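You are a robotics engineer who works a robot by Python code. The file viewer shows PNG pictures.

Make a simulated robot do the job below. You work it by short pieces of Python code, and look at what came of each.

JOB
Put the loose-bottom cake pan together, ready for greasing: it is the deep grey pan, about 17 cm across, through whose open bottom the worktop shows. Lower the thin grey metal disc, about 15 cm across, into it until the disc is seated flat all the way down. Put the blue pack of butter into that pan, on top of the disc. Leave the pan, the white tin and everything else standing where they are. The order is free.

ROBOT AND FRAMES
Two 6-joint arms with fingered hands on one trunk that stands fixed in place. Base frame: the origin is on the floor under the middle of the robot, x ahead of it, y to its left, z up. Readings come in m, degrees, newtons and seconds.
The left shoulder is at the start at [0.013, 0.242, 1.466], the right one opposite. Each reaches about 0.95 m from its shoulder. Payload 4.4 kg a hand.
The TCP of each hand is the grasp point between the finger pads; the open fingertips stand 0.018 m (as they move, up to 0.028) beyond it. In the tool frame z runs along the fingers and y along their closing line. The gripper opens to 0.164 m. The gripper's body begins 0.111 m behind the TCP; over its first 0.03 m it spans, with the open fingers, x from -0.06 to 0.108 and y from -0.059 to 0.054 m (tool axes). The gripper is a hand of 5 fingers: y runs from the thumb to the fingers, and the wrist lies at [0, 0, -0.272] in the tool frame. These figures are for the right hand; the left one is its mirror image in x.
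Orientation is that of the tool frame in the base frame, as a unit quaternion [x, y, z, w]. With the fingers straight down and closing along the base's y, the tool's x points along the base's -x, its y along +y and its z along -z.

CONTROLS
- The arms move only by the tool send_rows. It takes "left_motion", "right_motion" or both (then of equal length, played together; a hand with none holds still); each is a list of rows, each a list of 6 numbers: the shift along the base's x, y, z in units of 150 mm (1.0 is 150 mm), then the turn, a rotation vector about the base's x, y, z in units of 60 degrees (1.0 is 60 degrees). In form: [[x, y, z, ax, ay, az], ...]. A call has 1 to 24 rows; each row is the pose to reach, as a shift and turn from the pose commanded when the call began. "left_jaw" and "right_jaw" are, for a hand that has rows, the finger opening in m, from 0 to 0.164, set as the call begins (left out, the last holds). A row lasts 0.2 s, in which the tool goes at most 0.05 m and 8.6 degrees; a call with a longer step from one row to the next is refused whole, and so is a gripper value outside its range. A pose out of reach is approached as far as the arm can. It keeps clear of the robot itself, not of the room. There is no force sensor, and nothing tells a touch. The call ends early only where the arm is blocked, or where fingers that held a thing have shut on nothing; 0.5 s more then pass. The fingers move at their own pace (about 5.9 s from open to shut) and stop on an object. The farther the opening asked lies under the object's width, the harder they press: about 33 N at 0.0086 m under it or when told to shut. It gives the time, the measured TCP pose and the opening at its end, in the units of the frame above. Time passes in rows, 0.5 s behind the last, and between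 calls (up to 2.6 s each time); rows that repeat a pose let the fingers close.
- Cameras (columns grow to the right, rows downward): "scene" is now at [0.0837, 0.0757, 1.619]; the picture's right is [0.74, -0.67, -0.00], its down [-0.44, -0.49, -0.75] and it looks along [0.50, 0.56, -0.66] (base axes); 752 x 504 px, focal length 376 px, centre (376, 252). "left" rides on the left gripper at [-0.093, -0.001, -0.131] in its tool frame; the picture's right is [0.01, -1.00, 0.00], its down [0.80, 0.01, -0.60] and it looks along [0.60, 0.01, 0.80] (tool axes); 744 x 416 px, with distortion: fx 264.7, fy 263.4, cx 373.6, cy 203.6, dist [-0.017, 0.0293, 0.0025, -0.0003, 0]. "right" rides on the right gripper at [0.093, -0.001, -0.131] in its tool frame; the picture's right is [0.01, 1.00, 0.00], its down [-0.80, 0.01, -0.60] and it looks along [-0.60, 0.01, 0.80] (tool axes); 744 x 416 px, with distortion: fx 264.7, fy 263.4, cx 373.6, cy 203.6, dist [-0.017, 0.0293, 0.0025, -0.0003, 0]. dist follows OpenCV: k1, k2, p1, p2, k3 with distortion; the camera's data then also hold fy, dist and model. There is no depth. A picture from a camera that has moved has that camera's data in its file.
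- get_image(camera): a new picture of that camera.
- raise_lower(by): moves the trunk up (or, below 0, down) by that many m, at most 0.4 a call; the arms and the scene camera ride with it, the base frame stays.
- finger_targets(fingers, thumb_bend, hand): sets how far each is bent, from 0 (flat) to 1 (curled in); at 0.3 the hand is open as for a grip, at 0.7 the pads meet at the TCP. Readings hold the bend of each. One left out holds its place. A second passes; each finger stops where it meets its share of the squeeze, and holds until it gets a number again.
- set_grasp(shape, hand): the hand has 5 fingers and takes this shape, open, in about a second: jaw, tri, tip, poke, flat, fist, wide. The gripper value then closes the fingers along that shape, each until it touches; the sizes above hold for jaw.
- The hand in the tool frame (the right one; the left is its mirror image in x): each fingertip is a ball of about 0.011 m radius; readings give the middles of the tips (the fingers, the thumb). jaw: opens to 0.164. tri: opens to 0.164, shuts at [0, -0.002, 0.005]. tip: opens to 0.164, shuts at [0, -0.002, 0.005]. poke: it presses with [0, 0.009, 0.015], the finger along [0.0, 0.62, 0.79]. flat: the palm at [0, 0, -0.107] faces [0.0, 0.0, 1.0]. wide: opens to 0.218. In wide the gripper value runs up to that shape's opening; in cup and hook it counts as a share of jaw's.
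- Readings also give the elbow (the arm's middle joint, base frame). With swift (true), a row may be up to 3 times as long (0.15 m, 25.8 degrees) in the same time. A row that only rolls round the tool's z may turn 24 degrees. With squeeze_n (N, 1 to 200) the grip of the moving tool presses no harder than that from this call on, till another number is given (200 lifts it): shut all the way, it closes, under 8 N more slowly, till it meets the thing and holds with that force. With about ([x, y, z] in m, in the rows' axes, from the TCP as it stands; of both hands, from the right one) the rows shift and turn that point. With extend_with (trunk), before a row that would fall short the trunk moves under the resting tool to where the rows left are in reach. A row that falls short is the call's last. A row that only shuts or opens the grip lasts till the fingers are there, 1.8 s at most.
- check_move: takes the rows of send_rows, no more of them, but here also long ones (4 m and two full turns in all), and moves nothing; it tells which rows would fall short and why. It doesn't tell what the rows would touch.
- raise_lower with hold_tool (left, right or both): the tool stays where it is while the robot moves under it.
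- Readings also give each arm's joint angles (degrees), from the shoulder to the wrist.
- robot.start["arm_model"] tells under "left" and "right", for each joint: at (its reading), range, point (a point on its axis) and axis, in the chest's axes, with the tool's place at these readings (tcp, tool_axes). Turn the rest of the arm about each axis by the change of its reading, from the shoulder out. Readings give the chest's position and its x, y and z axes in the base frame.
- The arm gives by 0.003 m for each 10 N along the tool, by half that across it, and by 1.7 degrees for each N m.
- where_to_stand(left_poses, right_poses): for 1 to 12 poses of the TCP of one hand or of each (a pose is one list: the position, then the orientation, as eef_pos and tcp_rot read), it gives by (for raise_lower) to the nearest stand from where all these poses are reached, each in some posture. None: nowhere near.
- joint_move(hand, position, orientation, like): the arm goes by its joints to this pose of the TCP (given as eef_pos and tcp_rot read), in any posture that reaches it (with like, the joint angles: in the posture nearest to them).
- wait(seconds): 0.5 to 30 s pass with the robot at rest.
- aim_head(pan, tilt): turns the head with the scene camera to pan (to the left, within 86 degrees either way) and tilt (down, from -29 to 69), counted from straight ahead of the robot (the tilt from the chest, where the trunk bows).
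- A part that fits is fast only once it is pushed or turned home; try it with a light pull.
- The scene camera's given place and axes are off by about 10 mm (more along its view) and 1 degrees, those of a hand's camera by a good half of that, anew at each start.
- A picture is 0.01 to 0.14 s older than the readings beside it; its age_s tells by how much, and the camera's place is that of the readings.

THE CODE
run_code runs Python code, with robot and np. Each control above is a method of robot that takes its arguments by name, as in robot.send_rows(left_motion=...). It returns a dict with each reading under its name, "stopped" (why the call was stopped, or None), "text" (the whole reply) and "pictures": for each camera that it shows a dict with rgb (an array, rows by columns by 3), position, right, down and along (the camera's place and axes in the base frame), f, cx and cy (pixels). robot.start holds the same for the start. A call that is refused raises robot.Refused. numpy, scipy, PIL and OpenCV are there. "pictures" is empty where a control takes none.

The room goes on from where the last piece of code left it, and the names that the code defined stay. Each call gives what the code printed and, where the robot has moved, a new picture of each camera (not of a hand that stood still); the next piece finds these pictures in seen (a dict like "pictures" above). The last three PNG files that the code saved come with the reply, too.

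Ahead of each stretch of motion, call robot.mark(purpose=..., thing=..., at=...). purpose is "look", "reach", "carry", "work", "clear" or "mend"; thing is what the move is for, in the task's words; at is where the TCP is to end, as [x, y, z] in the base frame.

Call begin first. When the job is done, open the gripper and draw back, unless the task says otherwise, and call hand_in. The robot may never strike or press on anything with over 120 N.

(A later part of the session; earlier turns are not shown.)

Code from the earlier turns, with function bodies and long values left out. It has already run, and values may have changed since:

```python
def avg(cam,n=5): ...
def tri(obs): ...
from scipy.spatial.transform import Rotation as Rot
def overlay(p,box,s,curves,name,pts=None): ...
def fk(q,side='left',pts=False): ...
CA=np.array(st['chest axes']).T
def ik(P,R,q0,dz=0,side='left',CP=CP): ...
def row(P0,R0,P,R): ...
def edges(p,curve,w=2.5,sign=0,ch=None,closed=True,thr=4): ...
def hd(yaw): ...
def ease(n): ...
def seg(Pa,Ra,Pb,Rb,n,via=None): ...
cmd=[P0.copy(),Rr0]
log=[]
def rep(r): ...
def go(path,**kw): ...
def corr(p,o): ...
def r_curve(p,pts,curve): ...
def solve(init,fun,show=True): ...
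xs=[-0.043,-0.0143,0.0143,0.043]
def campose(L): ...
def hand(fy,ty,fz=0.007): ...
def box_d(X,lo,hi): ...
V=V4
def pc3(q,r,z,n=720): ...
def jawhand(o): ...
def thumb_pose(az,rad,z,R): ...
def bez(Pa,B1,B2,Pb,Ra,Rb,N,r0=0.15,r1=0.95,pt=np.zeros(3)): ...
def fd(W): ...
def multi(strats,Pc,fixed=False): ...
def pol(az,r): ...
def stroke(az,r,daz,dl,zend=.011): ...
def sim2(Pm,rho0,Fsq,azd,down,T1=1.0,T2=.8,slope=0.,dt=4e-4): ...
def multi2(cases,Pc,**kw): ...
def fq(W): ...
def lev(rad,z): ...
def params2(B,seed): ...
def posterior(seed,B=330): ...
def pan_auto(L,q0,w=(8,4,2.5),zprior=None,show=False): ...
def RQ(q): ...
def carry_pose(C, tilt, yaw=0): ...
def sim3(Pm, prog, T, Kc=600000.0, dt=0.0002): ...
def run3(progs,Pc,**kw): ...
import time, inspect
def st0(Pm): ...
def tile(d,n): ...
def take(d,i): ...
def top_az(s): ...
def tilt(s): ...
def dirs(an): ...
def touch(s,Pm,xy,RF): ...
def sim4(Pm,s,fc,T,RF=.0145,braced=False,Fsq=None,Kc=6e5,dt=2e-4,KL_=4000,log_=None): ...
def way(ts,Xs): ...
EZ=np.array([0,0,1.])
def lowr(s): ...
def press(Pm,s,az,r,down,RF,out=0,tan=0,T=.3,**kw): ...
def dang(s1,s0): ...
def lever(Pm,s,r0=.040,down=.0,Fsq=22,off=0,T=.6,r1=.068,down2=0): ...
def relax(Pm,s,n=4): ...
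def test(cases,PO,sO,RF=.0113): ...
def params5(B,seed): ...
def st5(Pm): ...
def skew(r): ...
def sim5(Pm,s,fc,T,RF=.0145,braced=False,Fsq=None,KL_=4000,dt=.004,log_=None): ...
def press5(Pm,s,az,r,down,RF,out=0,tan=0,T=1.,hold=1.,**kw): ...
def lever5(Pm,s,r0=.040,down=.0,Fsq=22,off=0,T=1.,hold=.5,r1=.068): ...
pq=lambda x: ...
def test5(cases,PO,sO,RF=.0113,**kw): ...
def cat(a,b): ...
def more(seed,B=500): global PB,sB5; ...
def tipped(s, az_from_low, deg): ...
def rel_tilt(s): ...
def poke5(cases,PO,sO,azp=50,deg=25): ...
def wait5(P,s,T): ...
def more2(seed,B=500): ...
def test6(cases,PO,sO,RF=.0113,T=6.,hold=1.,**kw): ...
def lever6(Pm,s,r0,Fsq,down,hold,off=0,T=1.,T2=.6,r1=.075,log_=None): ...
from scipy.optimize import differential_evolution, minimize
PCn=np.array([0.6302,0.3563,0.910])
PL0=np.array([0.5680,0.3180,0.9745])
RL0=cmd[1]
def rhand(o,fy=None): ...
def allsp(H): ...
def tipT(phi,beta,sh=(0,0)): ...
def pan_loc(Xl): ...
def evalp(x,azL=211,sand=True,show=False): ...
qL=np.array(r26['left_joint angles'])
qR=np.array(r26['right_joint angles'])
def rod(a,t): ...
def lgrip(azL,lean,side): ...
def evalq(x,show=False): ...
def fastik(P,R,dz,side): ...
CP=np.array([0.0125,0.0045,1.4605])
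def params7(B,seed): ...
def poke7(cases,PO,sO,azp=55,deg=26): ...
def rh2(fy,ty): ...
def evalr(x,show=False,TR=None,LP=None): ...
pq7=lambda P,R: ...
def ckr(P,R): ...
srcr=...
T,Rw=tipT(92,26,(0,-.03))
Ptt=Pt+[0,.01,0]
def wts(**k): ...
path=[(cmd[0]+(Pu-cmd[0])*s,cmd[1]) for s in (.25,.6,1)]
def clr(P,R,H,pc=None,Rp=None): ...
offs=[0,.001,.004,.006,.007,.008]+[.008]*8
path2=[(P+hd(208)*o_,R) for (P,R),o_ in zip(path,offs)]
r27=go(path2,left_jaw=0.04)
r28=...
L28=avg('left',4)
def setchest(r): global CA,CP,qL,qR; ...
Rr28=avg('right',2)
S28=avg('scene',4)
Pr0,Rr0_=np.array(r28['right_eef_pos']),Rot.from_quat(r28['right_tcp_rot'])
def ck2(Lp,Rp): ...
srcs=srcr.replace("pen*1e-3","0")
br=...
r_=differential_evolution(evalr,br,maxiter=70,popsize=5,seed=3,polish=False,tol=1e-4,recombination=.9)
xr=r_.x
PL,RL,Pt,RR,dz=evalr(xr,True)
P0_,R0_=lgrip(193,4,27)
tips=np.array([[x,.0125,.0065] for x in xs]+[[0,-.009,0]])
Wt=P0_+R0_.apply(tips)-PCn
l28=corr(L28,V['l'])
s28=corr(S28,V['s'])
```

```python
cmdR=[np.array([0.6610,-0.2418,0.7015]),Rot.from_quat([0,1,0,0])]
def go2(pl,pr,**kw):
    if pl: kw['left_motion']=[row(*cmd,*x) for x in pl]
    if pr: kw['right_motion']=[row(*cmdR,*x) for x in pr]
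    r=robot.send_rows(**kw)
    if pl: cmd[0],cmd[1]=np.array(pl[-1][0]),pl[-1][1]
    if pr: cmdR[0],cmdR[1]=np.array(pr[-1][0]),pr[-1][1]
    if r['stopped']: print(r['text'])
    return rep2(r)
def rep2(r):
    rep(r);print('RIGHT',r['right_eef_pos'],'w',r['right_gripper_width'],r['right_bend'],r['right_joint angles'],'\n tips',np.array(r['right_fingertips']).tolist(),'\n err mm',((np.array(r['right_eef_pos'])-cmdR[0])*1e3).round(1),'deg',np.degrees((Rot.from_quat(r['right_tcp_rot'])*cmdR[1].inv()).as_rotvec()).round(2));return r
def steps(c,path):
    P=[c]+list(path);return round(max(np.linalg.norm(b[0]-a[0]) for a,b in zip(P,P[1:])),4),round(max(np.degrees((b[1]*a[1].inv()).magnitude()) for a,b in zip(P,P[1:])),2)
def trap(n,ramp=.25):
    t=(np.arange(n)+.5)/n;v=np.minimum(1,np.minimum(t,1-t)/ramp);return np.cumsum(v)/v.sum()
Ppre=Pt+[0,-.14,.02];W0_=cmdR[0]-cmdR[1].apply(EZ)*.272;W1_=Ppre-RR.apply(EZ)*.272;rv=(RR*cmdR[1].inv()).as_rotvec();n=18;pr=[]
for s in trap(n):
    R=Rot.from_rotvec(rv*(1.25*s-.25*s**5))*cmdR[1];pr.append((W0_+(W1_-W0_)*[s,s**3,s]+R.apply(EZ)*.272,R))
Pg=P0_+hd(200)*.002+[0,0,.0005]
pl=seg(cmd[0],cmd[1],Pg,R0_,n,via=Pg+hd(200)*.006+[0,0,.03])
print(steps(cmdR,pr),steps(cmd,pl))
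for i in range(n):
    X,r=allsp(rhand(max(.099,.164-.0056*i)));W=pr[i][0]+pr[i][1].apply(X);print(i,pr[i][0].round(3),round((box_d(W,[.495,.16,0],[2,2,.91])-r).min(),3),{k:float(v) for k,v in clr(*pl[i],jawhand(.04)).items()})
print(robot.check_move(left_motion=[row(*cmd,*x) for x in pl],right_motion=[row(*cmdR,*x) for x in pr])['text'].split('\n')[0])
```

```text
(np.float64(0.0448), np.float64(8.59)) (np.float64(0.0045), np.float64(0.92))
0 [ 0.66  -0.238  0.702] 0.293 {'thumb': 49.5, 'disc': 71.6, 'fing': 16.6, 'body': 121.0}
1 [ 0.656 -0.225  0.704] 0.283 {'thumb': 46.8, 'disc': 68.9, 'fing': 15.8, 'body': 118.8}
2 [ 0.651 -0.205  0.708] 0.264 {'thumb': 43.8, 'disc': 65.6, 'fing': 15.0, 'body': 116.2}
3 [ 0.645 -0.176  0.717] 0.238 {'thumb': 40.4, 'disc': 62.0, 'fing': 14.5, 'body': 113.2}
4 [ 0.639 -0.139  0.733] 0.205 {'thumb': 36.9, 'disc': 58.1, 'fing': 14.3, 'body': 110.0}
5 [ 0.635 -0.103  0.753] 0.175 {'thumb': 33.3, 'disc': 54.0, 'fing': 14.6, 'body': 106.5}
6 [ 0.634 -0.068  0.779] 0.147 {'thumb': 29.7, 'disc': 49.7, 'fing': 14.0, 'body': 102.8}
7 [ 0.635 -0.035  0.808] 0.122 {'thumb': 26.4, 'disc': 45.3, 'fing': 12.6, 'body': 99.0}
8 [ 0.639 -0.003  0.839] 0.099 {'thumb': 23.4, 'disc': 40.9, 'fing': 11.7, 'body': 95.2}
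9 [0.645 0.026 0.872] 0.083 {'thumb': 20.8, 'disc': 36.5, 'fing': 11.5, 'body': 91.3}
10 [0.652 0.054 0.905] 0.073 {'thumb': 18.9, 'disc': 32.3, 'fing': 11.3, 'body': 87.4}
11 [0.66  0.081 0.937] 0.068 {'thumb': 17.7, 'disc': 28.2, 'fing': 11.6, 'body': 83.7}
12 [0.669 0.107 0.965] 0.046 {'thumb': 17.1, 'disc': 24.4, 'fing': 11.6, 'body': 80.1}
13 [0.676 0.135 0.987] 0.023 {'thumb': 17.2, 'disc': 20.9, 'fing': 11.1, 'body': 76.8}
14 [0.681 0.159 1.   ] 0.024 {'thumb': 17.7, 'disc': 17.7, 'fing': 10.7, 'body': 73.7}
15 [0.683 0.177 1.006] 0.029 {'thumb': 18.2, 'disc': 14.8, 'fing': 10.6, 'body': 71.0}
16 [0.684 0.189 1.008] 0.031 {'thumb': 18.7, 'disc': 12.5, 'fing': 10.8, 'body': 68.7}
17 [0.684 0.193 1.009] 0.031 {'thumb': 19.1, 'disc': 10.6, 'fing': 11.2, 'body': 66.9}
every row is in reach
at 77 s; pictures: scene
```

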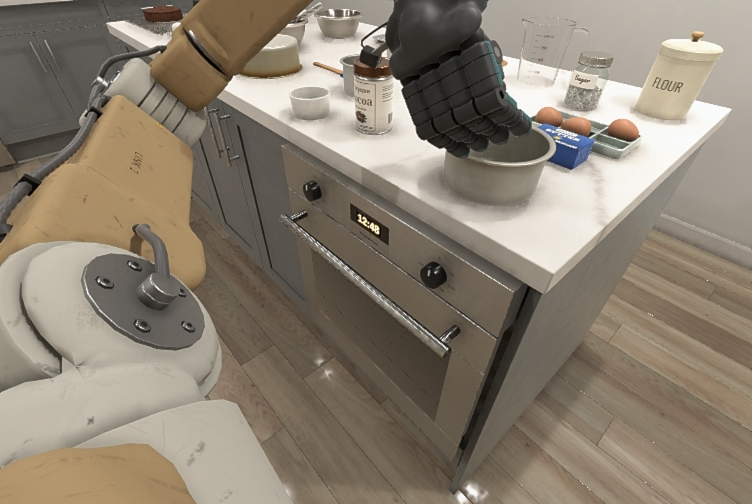

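```python
n=19;pr=[]
for s in trap(n):
    R=Rot.from_rotvec(rv*(1.25*s-.25*s**5))*cmdR[1];pr.append((W0_+(W1_-W0_)*[s,s**3.5,s]+R.apply(EZ)*.272,R))
pl=seg(cmd[0],cmd[1],Pg,R0_,n,via=Pg+hd(200)*.006+[0,0,.03])
robot.mark(purpose='mend',thing='cake pan',at=Pg.tolist())
r29=go2(pl,pr,right_jaw=0.099)
L29=avg('left',4);Rr29=avg('right',4);S29=avg('scene',4)
```

```text
stopped None t 81.4 pos [0.5581, 0.3393, 0.9761] w 0.0404 bend [0.6, 0.6] q [50.1, 65.3, 0.0, 96.9, 93.6, -109.2, -127.9]
 tips [[-0.0429, 0.0312, 0.0071], [-0.0142, 0.0312, 0.0064], [0.0141, 0.0308, 0.0073], [0.0422, 0.0309, 0.0076], [-0.0001, -0.0339, 0.0027]]
 err mm [0.8 0.9 1.1] deg [ 0.08 -0.09  0.18] chest [0.0361, 0.0045, 1.0647]
RIGHT [0.6847, 0.1921, 1.0059] w 0.0995 [0.46, 0.46] [68.4, 2.3, 0.0, 55.5, 89.7, -73.7, -26.7] 
 tips [[0.0437, 0.061, 0.007], [0.0139, 0.0608, 0.0068], [-0.0141, 0.0616, 0.0067], [-0.0422, 0.0613, 0.0064], [0.0001, -0.0636, 0.0035]] 
 err mm [ 0.6 -0.5 -2.8] deg [-0.09  0.13  0.31]
at 81 s; pictures: scene, right, left
```

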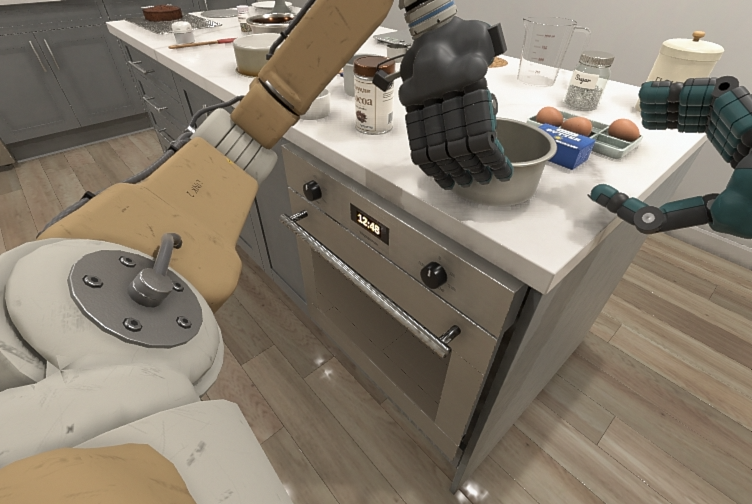

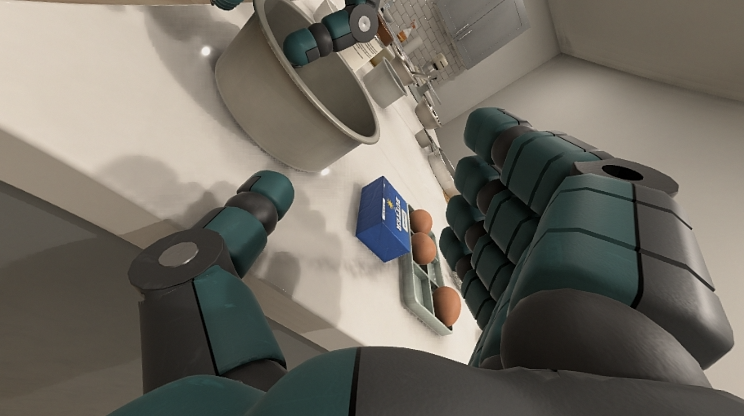

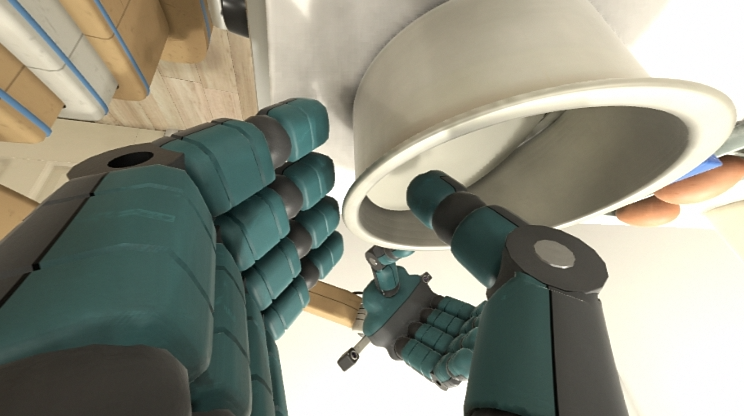

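```python
l29=corr(L29,V['l']);s29=corr(S29,V['s']);PRm,RRm=np.array(r29['right_eef_pos']),Rot.from_quat(r29['right_tcp_rot'])
def sph(cam,X,r):
    out=[]
    for x,rr in zip(X,r):
        d=x-np.array(cam['position']);d/=np.linalg.norm(d);a=np.cross(d,[0,0.1,1]);a/=np.linalg.norm(a);b=np.cross(d,a);t=np.linspace(0,6.28,50)[:,None];out.append(x+rr*(np.cos(t)*a+np.sin(t)*b))
    return np.concatenate(out)
H=rhand(.0995)
def hc(cam,P,R,H): return [sph(cam,P+R.apply(X[ii]),r[ii]) for (X,r),ii in zip(H.values(),([0,10,19,29],[0,19,28,47,56,75,84,103],list(range(11))))]
overlay(l29,(310,220,500,410),6,hc(l29,PRm,RRm,H),'a.png');overlay(s29,(380,0,752,250),4,hc(s29,PRm,RRm,H),'b.png')
q29,_=pan_auto(L29,np.r_[PCn,0,0]);print(q29)
overlay(l29,(320,0,744,270),3,[pc3(np.r_[PCn,0,0],.0859,.0736),pc3(np.r_[PCn,0,0],.0777,.0726),pc3(np.r_[PCn,0,0],.077,0)],'c.png')
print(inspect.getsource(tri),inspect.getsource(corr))
```

```text
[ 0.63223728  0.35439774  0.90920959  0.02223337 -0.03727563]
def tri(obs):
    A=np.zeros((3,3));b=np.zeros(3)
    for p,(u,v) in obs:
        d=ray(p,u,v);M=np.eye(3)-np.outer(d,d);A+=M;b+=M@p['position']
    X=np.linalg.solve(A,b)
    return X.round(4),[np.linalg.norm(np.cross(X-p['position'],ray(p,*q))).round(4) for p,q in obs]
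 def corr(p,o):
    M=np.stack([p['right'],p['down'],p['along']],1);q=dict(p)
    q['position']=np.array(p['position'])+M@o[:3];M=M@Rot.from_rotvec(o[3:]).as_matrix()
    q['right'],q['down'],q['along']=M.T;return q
at 81 s; pictures: a.png, b.png, c.png
```

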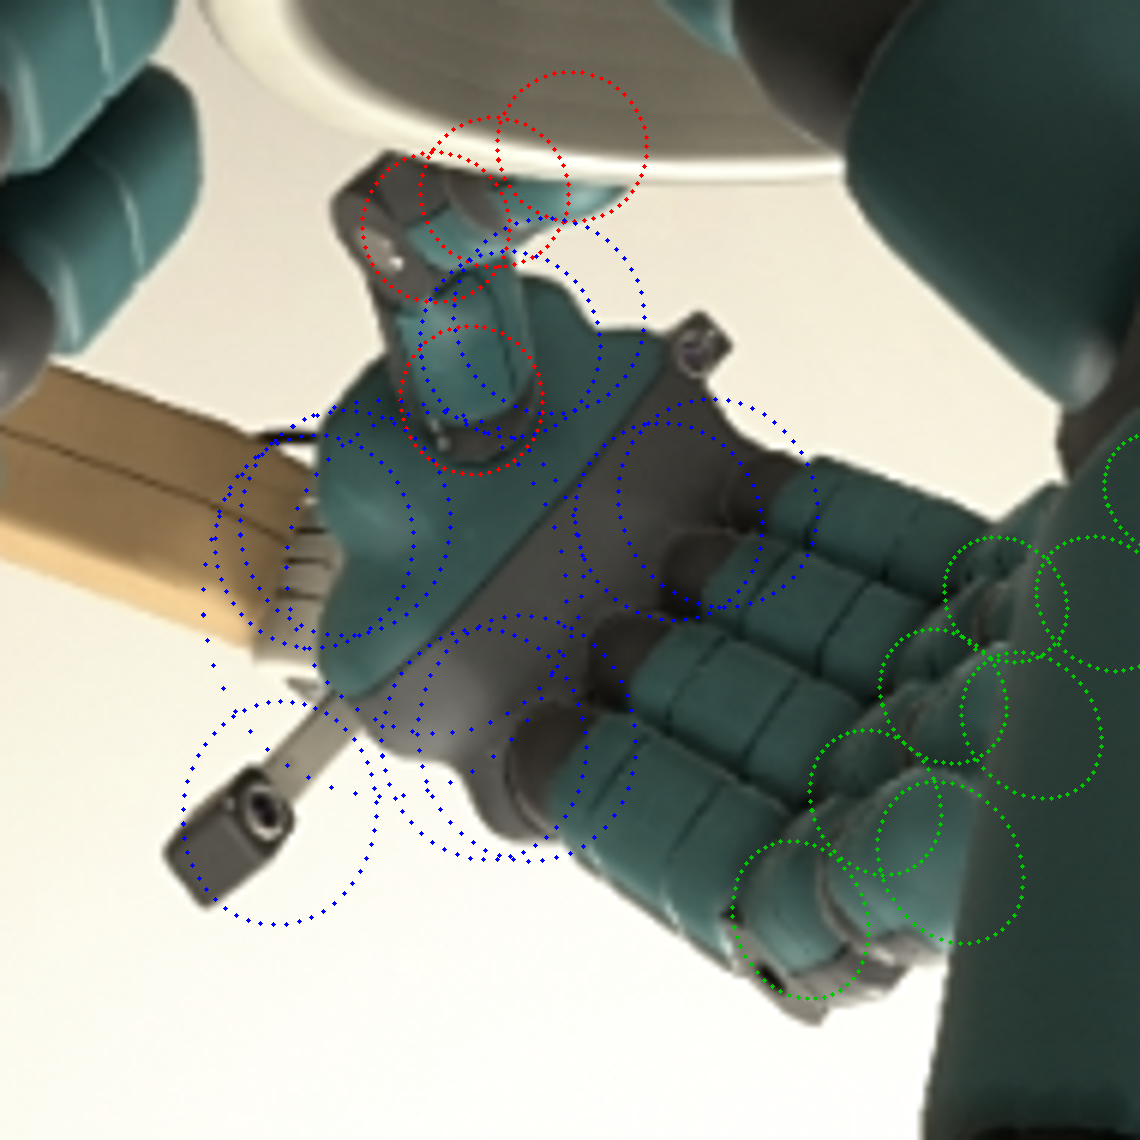

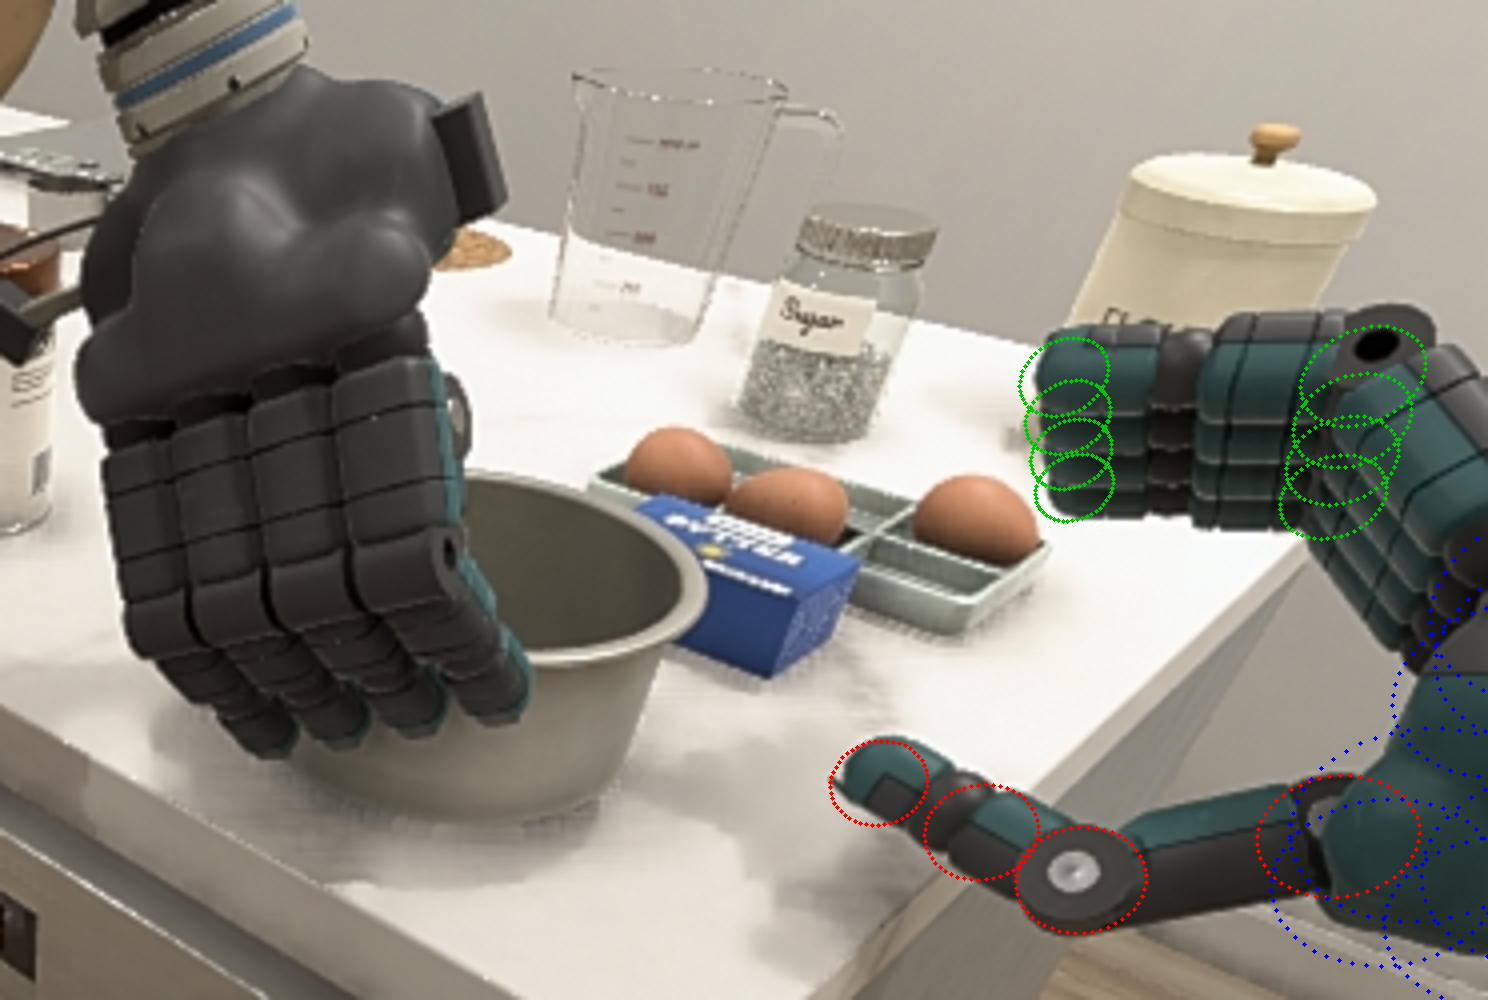

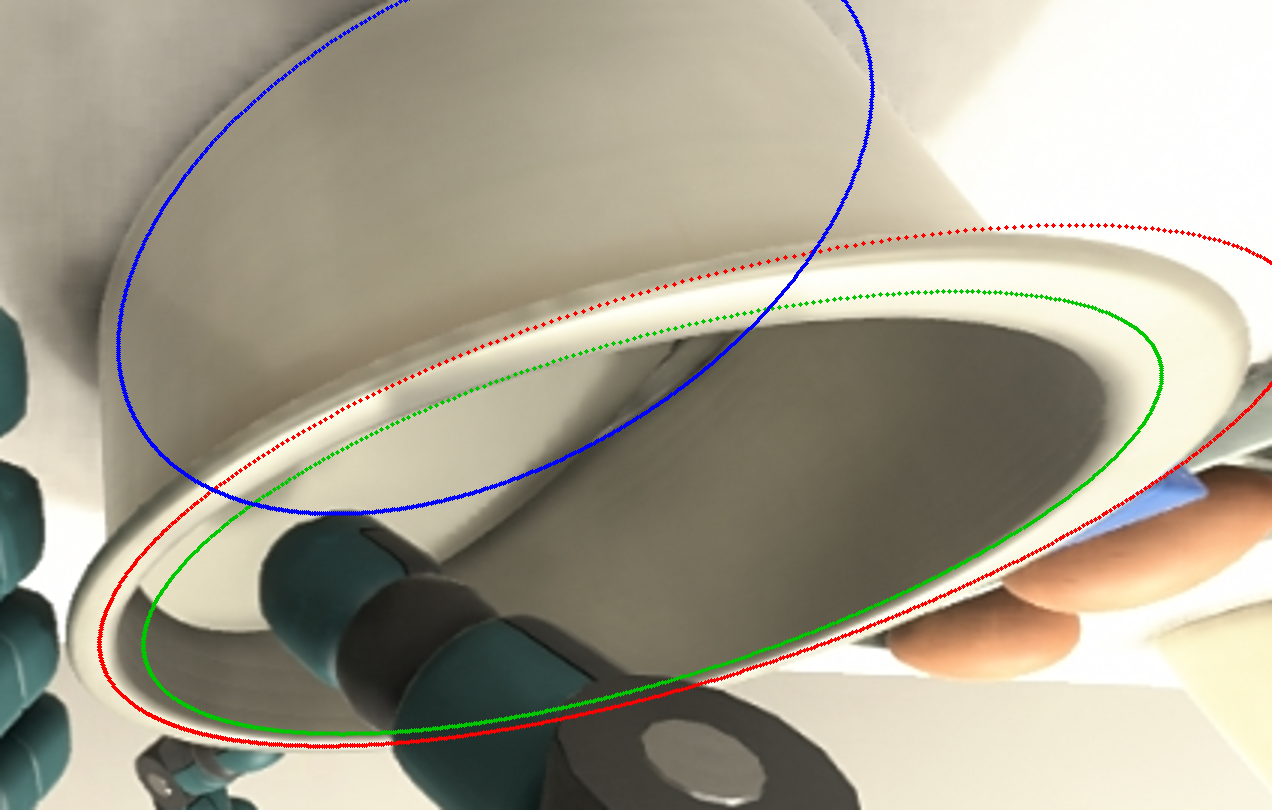

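```python
for L_ in (L28,L29):
    q_,Es=pan_auto(L_,[.6255,.354,.910,0,0],w=(10,6,4,2.5),show=True);print(q_)
q29=q_
overlay(l29,(320,0,744,270),3,[pc3(q29,.0859,.0736),pc3(q29,.0777,.0726),pc3(q29,.077,0)],'c.png')
overlay(s29,(420,100,600,220),6,[pc3(q29,.0859,.0736),pc3(q29,.0777,.0726),pc3(q29,.077,0)],'b.png')
overlay(Rr29,(190,0,430,240),5,[pc3(q29,.0859,.0736),pc3(q29,.0777,.0726),pc3(q29,.077,0),hc(Rr29,PRm,RRm,H)[0]],'a.png')
```

```text
q [ 0.6278  0.355   0.9117  0.0163 -0.0269] +- [0.0004 0.0005 0.0003 0.0036 0.0032]
{'o': 1.48, 'i': 0.85}
[ 0.62780962  0.35502258  0.91167052  0.01630002 -0.02685719]
q [ 0.6274  0.3538  0.9115  0.0071 -0.0236] +- [0.0002 0.0002 0.0001 0.0016 0.0012]
{'o': 0.93, 'i': 0.89}
[ 0.62741749  0.35378072  0.91154099  0.00705094 -0.02359032]
at 81 s; pictures: c.png, b.png, a.png
```

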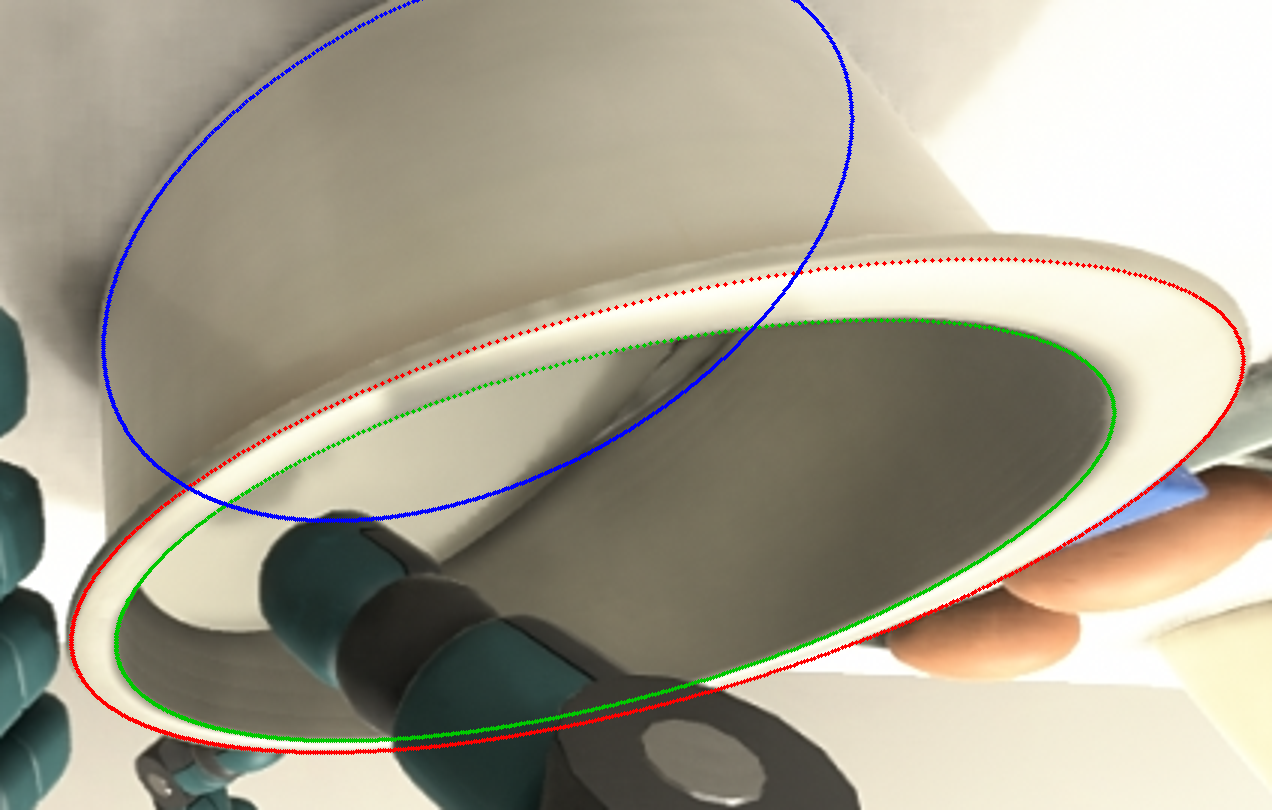

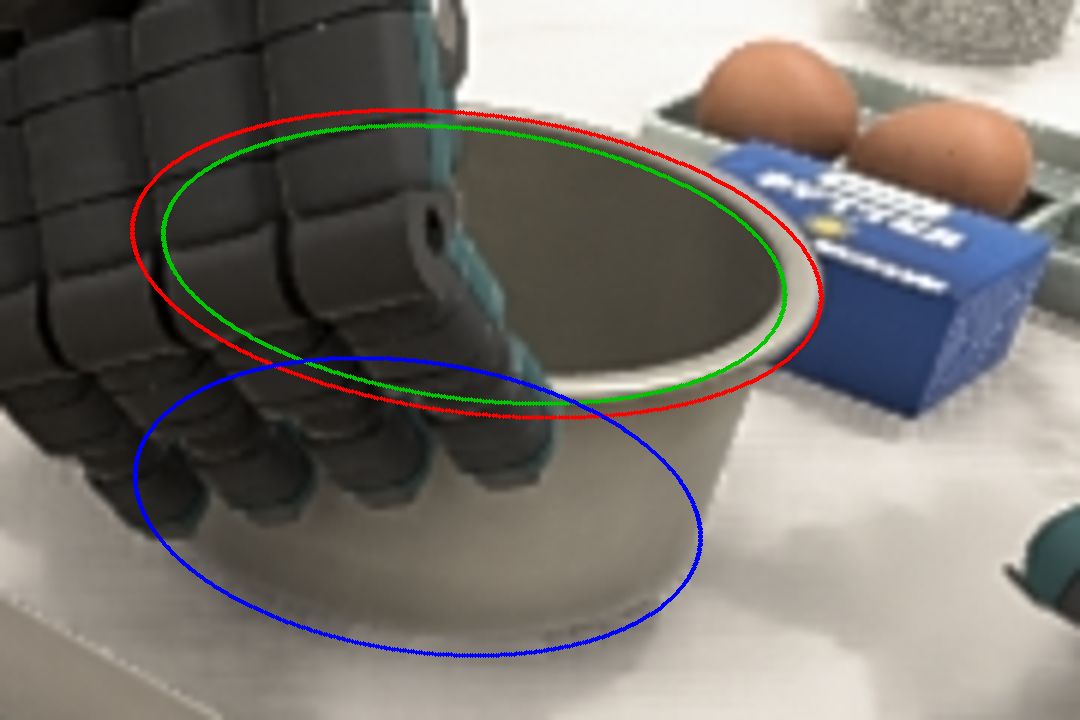

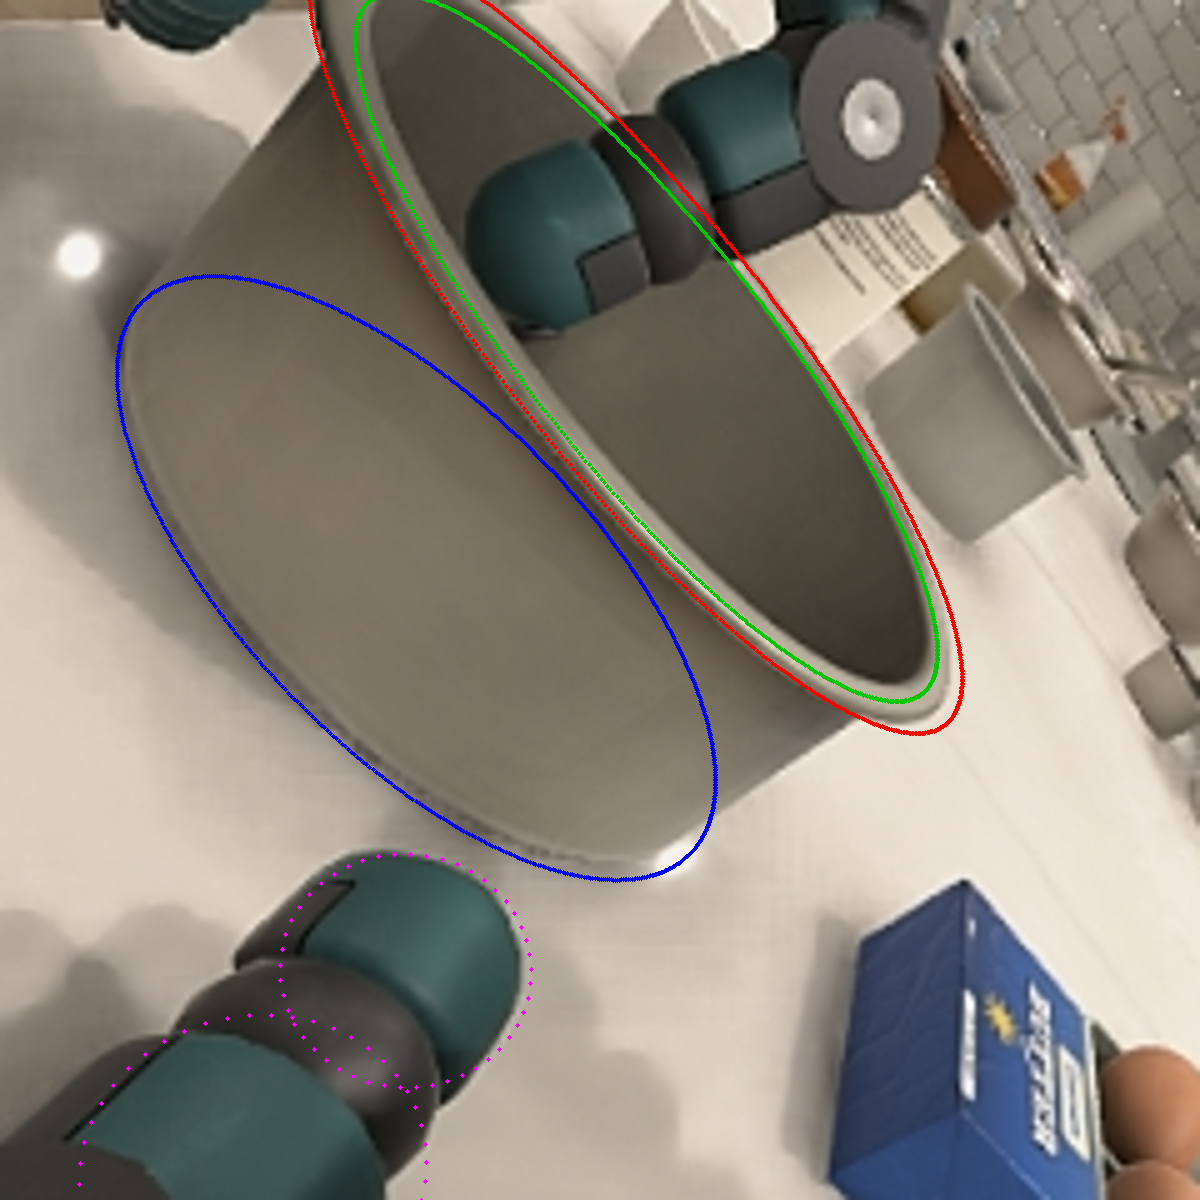

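```python
PCn=np.array([0.628,0.3555,0.910]);DC0=PCn+hd(211)*.005+[0,0,.026]
pl=[]
for s in ease(11):
    T,Rw=tipT(95,26*s,(0.001*s,-.035*s));pl.append((T(Pg),Rw*R0_))
print(steps(cmd,pl),robot.check_move(left_motion=[row(*cmd,*x) for x in pl])['text'].split('\n')[0])
robot.mark(purpose='mend',thing='cake pan',at=pl[-1][0].tolist())
r30=go2([(cmd[0],cmd[1])],None,left_jaw=0.0,squeeze_n=33)
L30=avg('left',3)
```

```text
(np.float64(0.0038), np.float64(2.95)) every row is in reach
stopped None t 83.7 pos [0.5586, 0.3391, 0.9772] w 0.0018 bend [0.7, 0.72] q [50.1, 65.4, 0.0, 97.2, 93.4, -108.9, -128.1]
 tips [[-0.0438, 0.0118, 0.0061], [-0.0144, 0.0119, 0.0065], [0.0142, 0.0111, 0.0063], [0.0433, 0.0117, 0.0061], [0.0002, -0.0127, 0.0013]]
 err mm [1.3 0.7 2.2] deg [ 0.21 -0.76  0.09] chest [0.036, 0.0044, 1.0647]
RIGHT [0.6848, 0.1919, 1.0057] w 0.0995 [0.46, 0.46] [68.4, 2.3, 0.0, 55.4, 89.7, -73.7, -26.7] 
 tips [[0.0437, 0.061, 0.007], [0.0139, 0.0608, 0.0068], [-0.0141, 0.0616, 0.0067], [-0.0422, 0.0613, 0.0064], [0.0001, -0.0636, 0.0035]] 
 err mm [ 0.7 -0.7 -3. ] deg [-0.12  0.05  0.24]
at 84 s; pictures: scene, left
```

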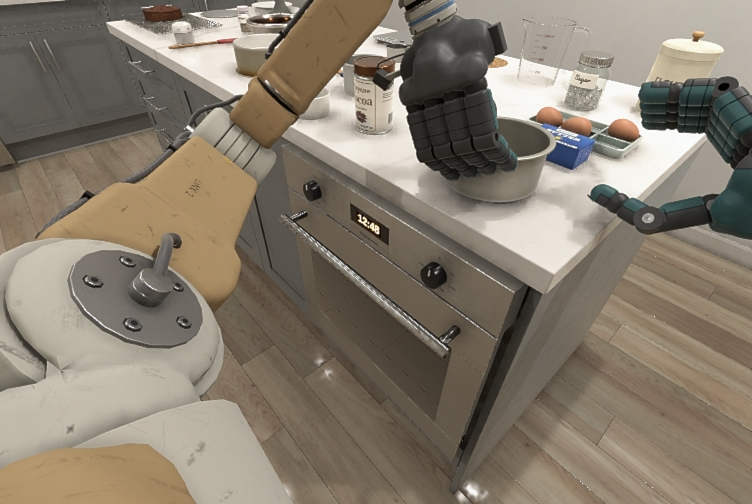

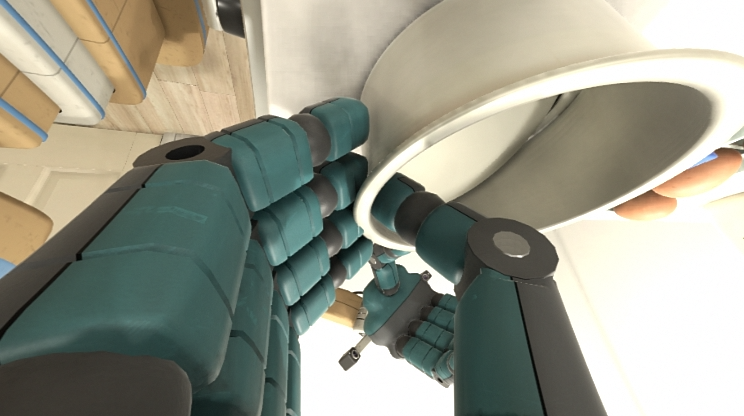

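```python
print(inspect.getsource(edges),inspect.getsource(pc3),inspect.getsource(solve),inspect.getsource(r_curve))
Rr30=avg('right',3);S30=avg('scene',3)
q30,_=pan_auto(L30,q29+[.002,.002,.002,-.04,0],w=(14,10,6,4,2.5),show=True)
l30=corr(L30,V['l']);cv=lambda q:[pc3(q,.0859,.0736),pc3(q,.0777,.0726),pc3(q,.077,0)]
overlay(l30,(320,0,744,270),3,cv(q30),'c.png');overlay(Rr30,(190,0,430,240),4,cv(q30),'a.png');overlay(corr(S30,V['s']),(420,100,600,220),6,cv(q30),'b.png')
```

```text
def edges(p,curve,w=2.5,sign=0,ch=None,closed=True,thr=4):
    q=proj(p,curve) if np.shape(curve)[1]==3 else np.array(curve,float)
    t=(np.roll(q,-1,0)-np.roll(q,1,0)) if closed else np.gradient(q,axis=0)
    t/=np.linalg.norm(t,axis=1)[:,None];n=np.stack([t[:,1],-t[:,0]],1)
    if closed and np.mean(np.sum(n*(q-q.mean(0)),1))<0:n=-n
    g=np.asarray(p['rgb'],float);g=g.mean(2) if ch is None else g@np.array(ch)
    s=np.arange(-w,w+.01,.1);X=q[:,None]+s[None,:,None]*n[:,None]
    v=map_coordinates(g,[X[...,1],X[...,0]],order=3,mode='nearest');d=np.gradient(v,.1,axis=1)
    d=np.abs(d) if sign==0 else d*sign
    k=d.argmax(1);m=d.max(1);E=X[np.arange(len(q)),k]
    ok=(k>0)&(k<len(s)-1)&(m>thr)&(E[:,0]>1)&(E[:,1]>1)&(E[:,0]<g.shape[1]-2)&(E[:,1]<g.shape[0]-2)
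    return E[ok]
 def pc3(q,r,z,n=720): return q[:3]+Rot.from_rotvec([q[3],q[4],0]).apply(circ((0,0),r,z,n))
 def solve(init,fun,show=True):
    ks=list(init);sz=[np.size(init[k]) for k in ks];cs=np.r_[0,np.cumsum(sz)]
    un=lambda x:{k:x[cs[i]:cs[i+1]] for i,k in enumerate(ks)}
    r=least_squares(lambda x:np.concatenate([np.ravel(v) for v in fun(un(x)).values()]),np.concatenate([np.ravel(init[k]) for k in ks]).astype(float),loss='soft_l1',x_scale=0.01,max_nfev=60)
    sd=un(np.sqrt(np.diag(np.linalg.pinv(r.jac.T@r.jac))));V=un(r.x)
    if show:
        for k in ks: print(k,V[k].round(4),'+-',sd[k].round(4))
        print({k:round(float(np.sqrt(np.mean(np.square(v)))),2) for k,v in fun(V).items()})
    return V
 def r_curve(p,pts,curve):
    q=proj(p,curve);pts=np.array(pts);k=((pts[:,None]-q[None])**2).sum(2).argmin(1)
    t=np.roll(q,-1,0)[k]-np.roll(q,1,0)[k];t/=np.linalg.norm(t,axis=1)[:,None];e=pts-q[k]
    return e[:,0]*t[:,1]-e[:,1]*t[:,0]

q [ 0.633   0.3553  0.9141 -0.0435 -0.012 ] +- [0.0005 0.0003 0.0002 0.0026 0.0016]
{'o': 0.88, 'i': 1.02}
at 84 s; pictures: c.png, a.png, b.png
```

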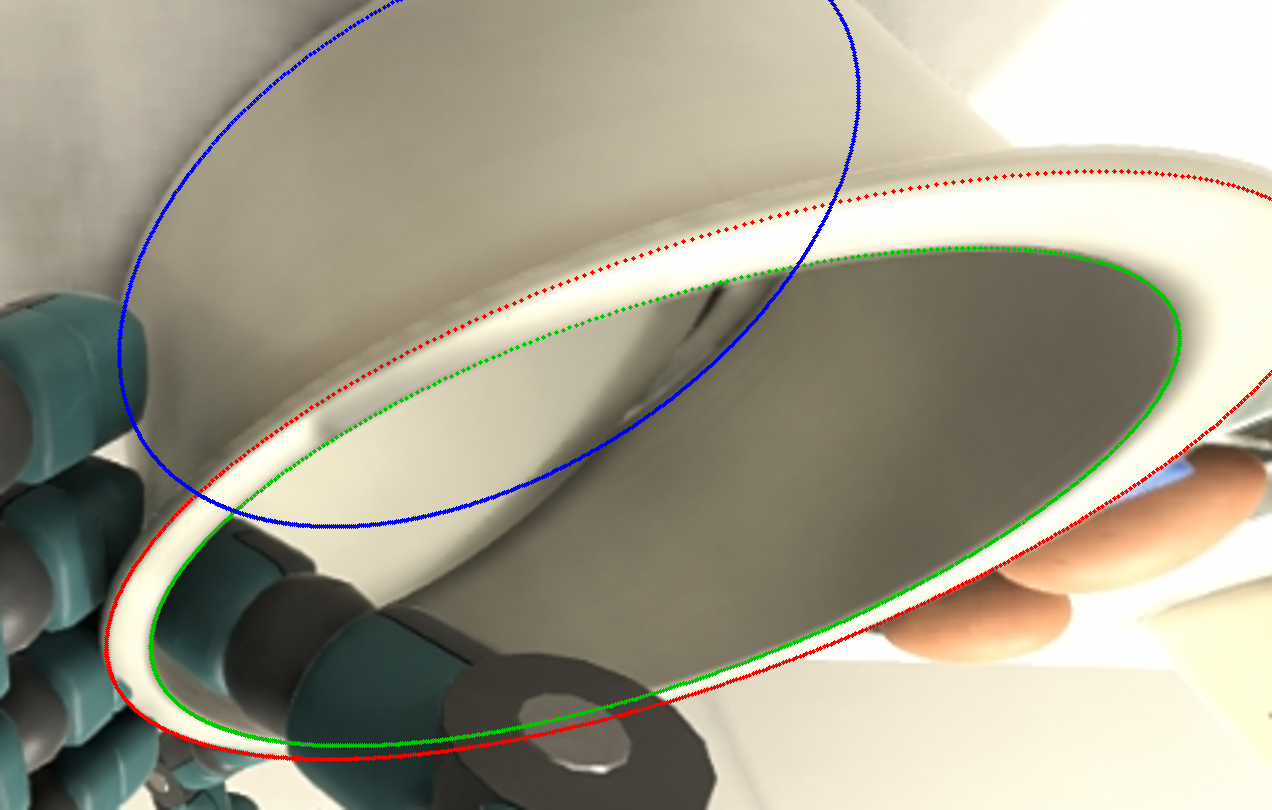

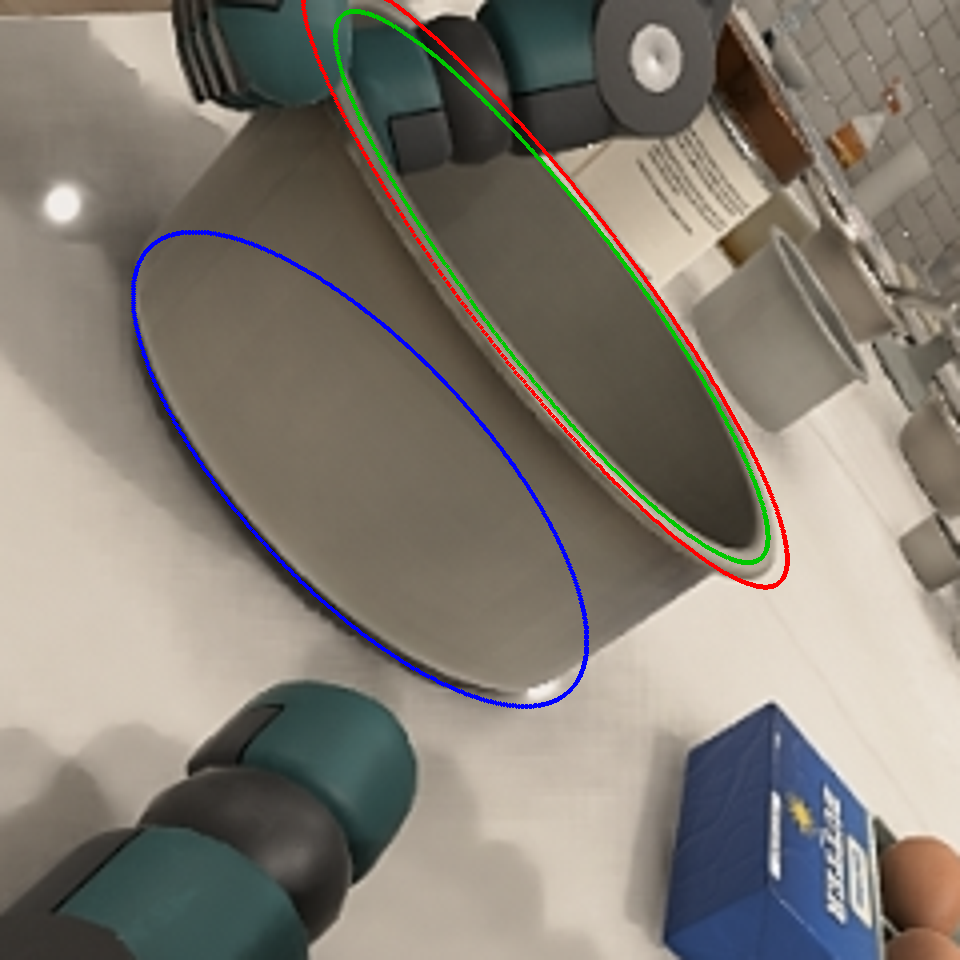

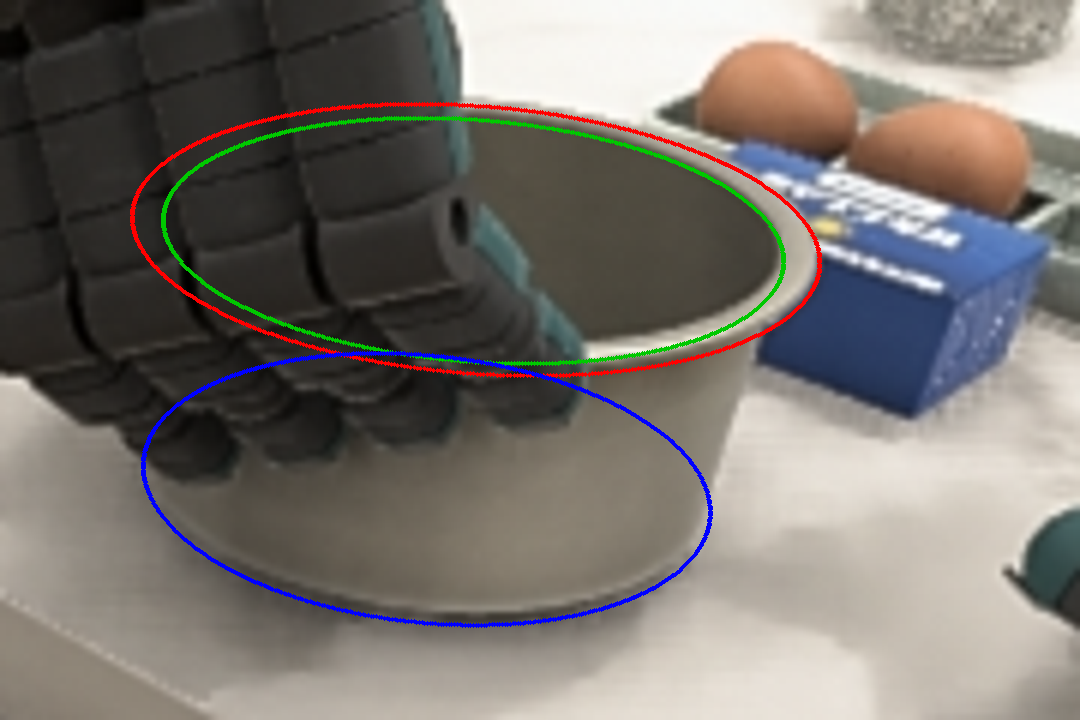

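```python
PCn=np.array([0.633,0.356,0.910]);DC0=PCn+hd(211)*.005+[0,0,.026]
pl=[]
for s in ease(10):
    T,Rw=tipT(96,23.5*s,(-0.004*s,-.035*s));pl.append((T(Pg)+[0,0,.001*min(1,4*s)],Rw*R0_))
robot.mark(purpose='mend',thing='cake pan',at=pl[-1][0].tolist())
r31=go2(pl,None)
L31=avg('left',4);Rr31=avg('right',4);S31=avg('scene',4)
```

```text
stopped None t 86.4 pos [0.5508, 0.337, 1.0078] w 0.0025 bend [0.7, 0.74] q [37.8, 77.5, 0.0, 92.2, 120.2, -87.4, -136.6]
 tips [[-0.0432, 0.0108, 0.0058], [-0.0143, 0.0115, 0.0053], [0.0132, 0.0111, 0.0051], [0.0428, 0.0108, 0.0059], [-0.0002, -0.0117, 0.0004]]
 err mm [0.9 0.7 2.7] deg [ 0.78 -0.56  0.38] chest [0.0345, 0.0036, 1.0648]
RIGHT [0.6846, 0.192, 1.0058] w 0.0995 [0.46, 0.46] [68.4, 2.4, 0.0, 55.3, 89.8, -73.7, -26.8] 
 tips [[0.0437, 0.061, 0.007], [0.0139, 0.0608, 0.0068], [-0.0141, 0.0616, 0.0067], [-0.0422, 0.0613, 0.0064], [0.0001, -0.0636, 0.0035]] 
 err mm [ 0.5 -0.6 -2.9] deg [-0.12  0.05  0.24]
at 86 s; pictures: scene, left
```

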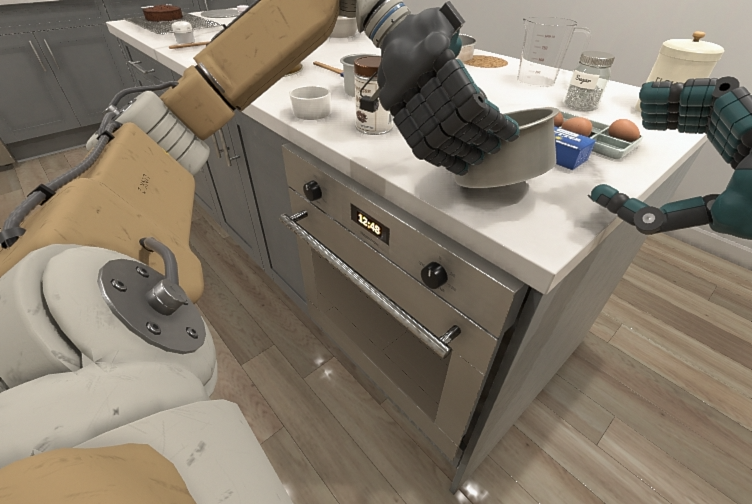

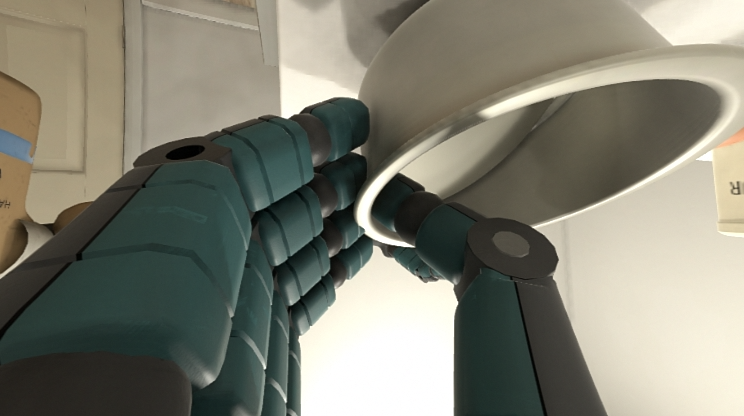

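```python
def carryq(q,La,Lb):
    Pa,Ra=campose(La);Pb,Rb=campose(Lb);D=Rb*Ra.inv();ax=(D*Rot.from_rotvec([q[3],q[4],0])).apply(EZ);k=np.cross(EZ,ax);k*=np.arccos(ax[2])/np.linalg.norm(k);return np.r_[Pb+D.apply(q[:3]-Pa),k[:2]]
qi=carryq(q30,L30,L31);print(qi)
q31,_=pan_auto(L31,qi+[0,0,-.002,-.01,.03],w=(8,6,4,2.5),show=True)
def desc(q):
    ax=Rot.from_rotvec([q[3],q[4],0]).apply(EZ);print('centre',q[:3].round(4),'tip %.1f toward %.0f, lowest z %.4f'%(np.degrees(np.arccos(ax[2])),np.degrees(np.arctan2(ax[1],ax[0])),pc3(q,.077,0)[:,2].min()))
desc(q31)
l31=corr(L31,V['l']);overlay(l31,(320,0,744,270),3,cv(q31),'c.png');overlay(Rr31,(170,0,450,250),4,cv(q31),'a.png');overlay(corr(S31,V['s']),(420,90,600,220),6,cv(q31),'b.png')
```

```text
[ 0.62745222  0.32780641  0.94461744 -0.44340415 -0.05001906]
q [ 0.6216  0.3336  0.9408 -0.3887 -0.0076] +- [0.0007 0.0004 0.0002 0.0035 0.002 ]
{'o': 1.09, 'i': 1.35}
centre [0.6216 0.3336 0.9408] tip 22.3 toward 91, lowest z 0.9116
at 86 s; pictures: c.png, a.png, b.png
```

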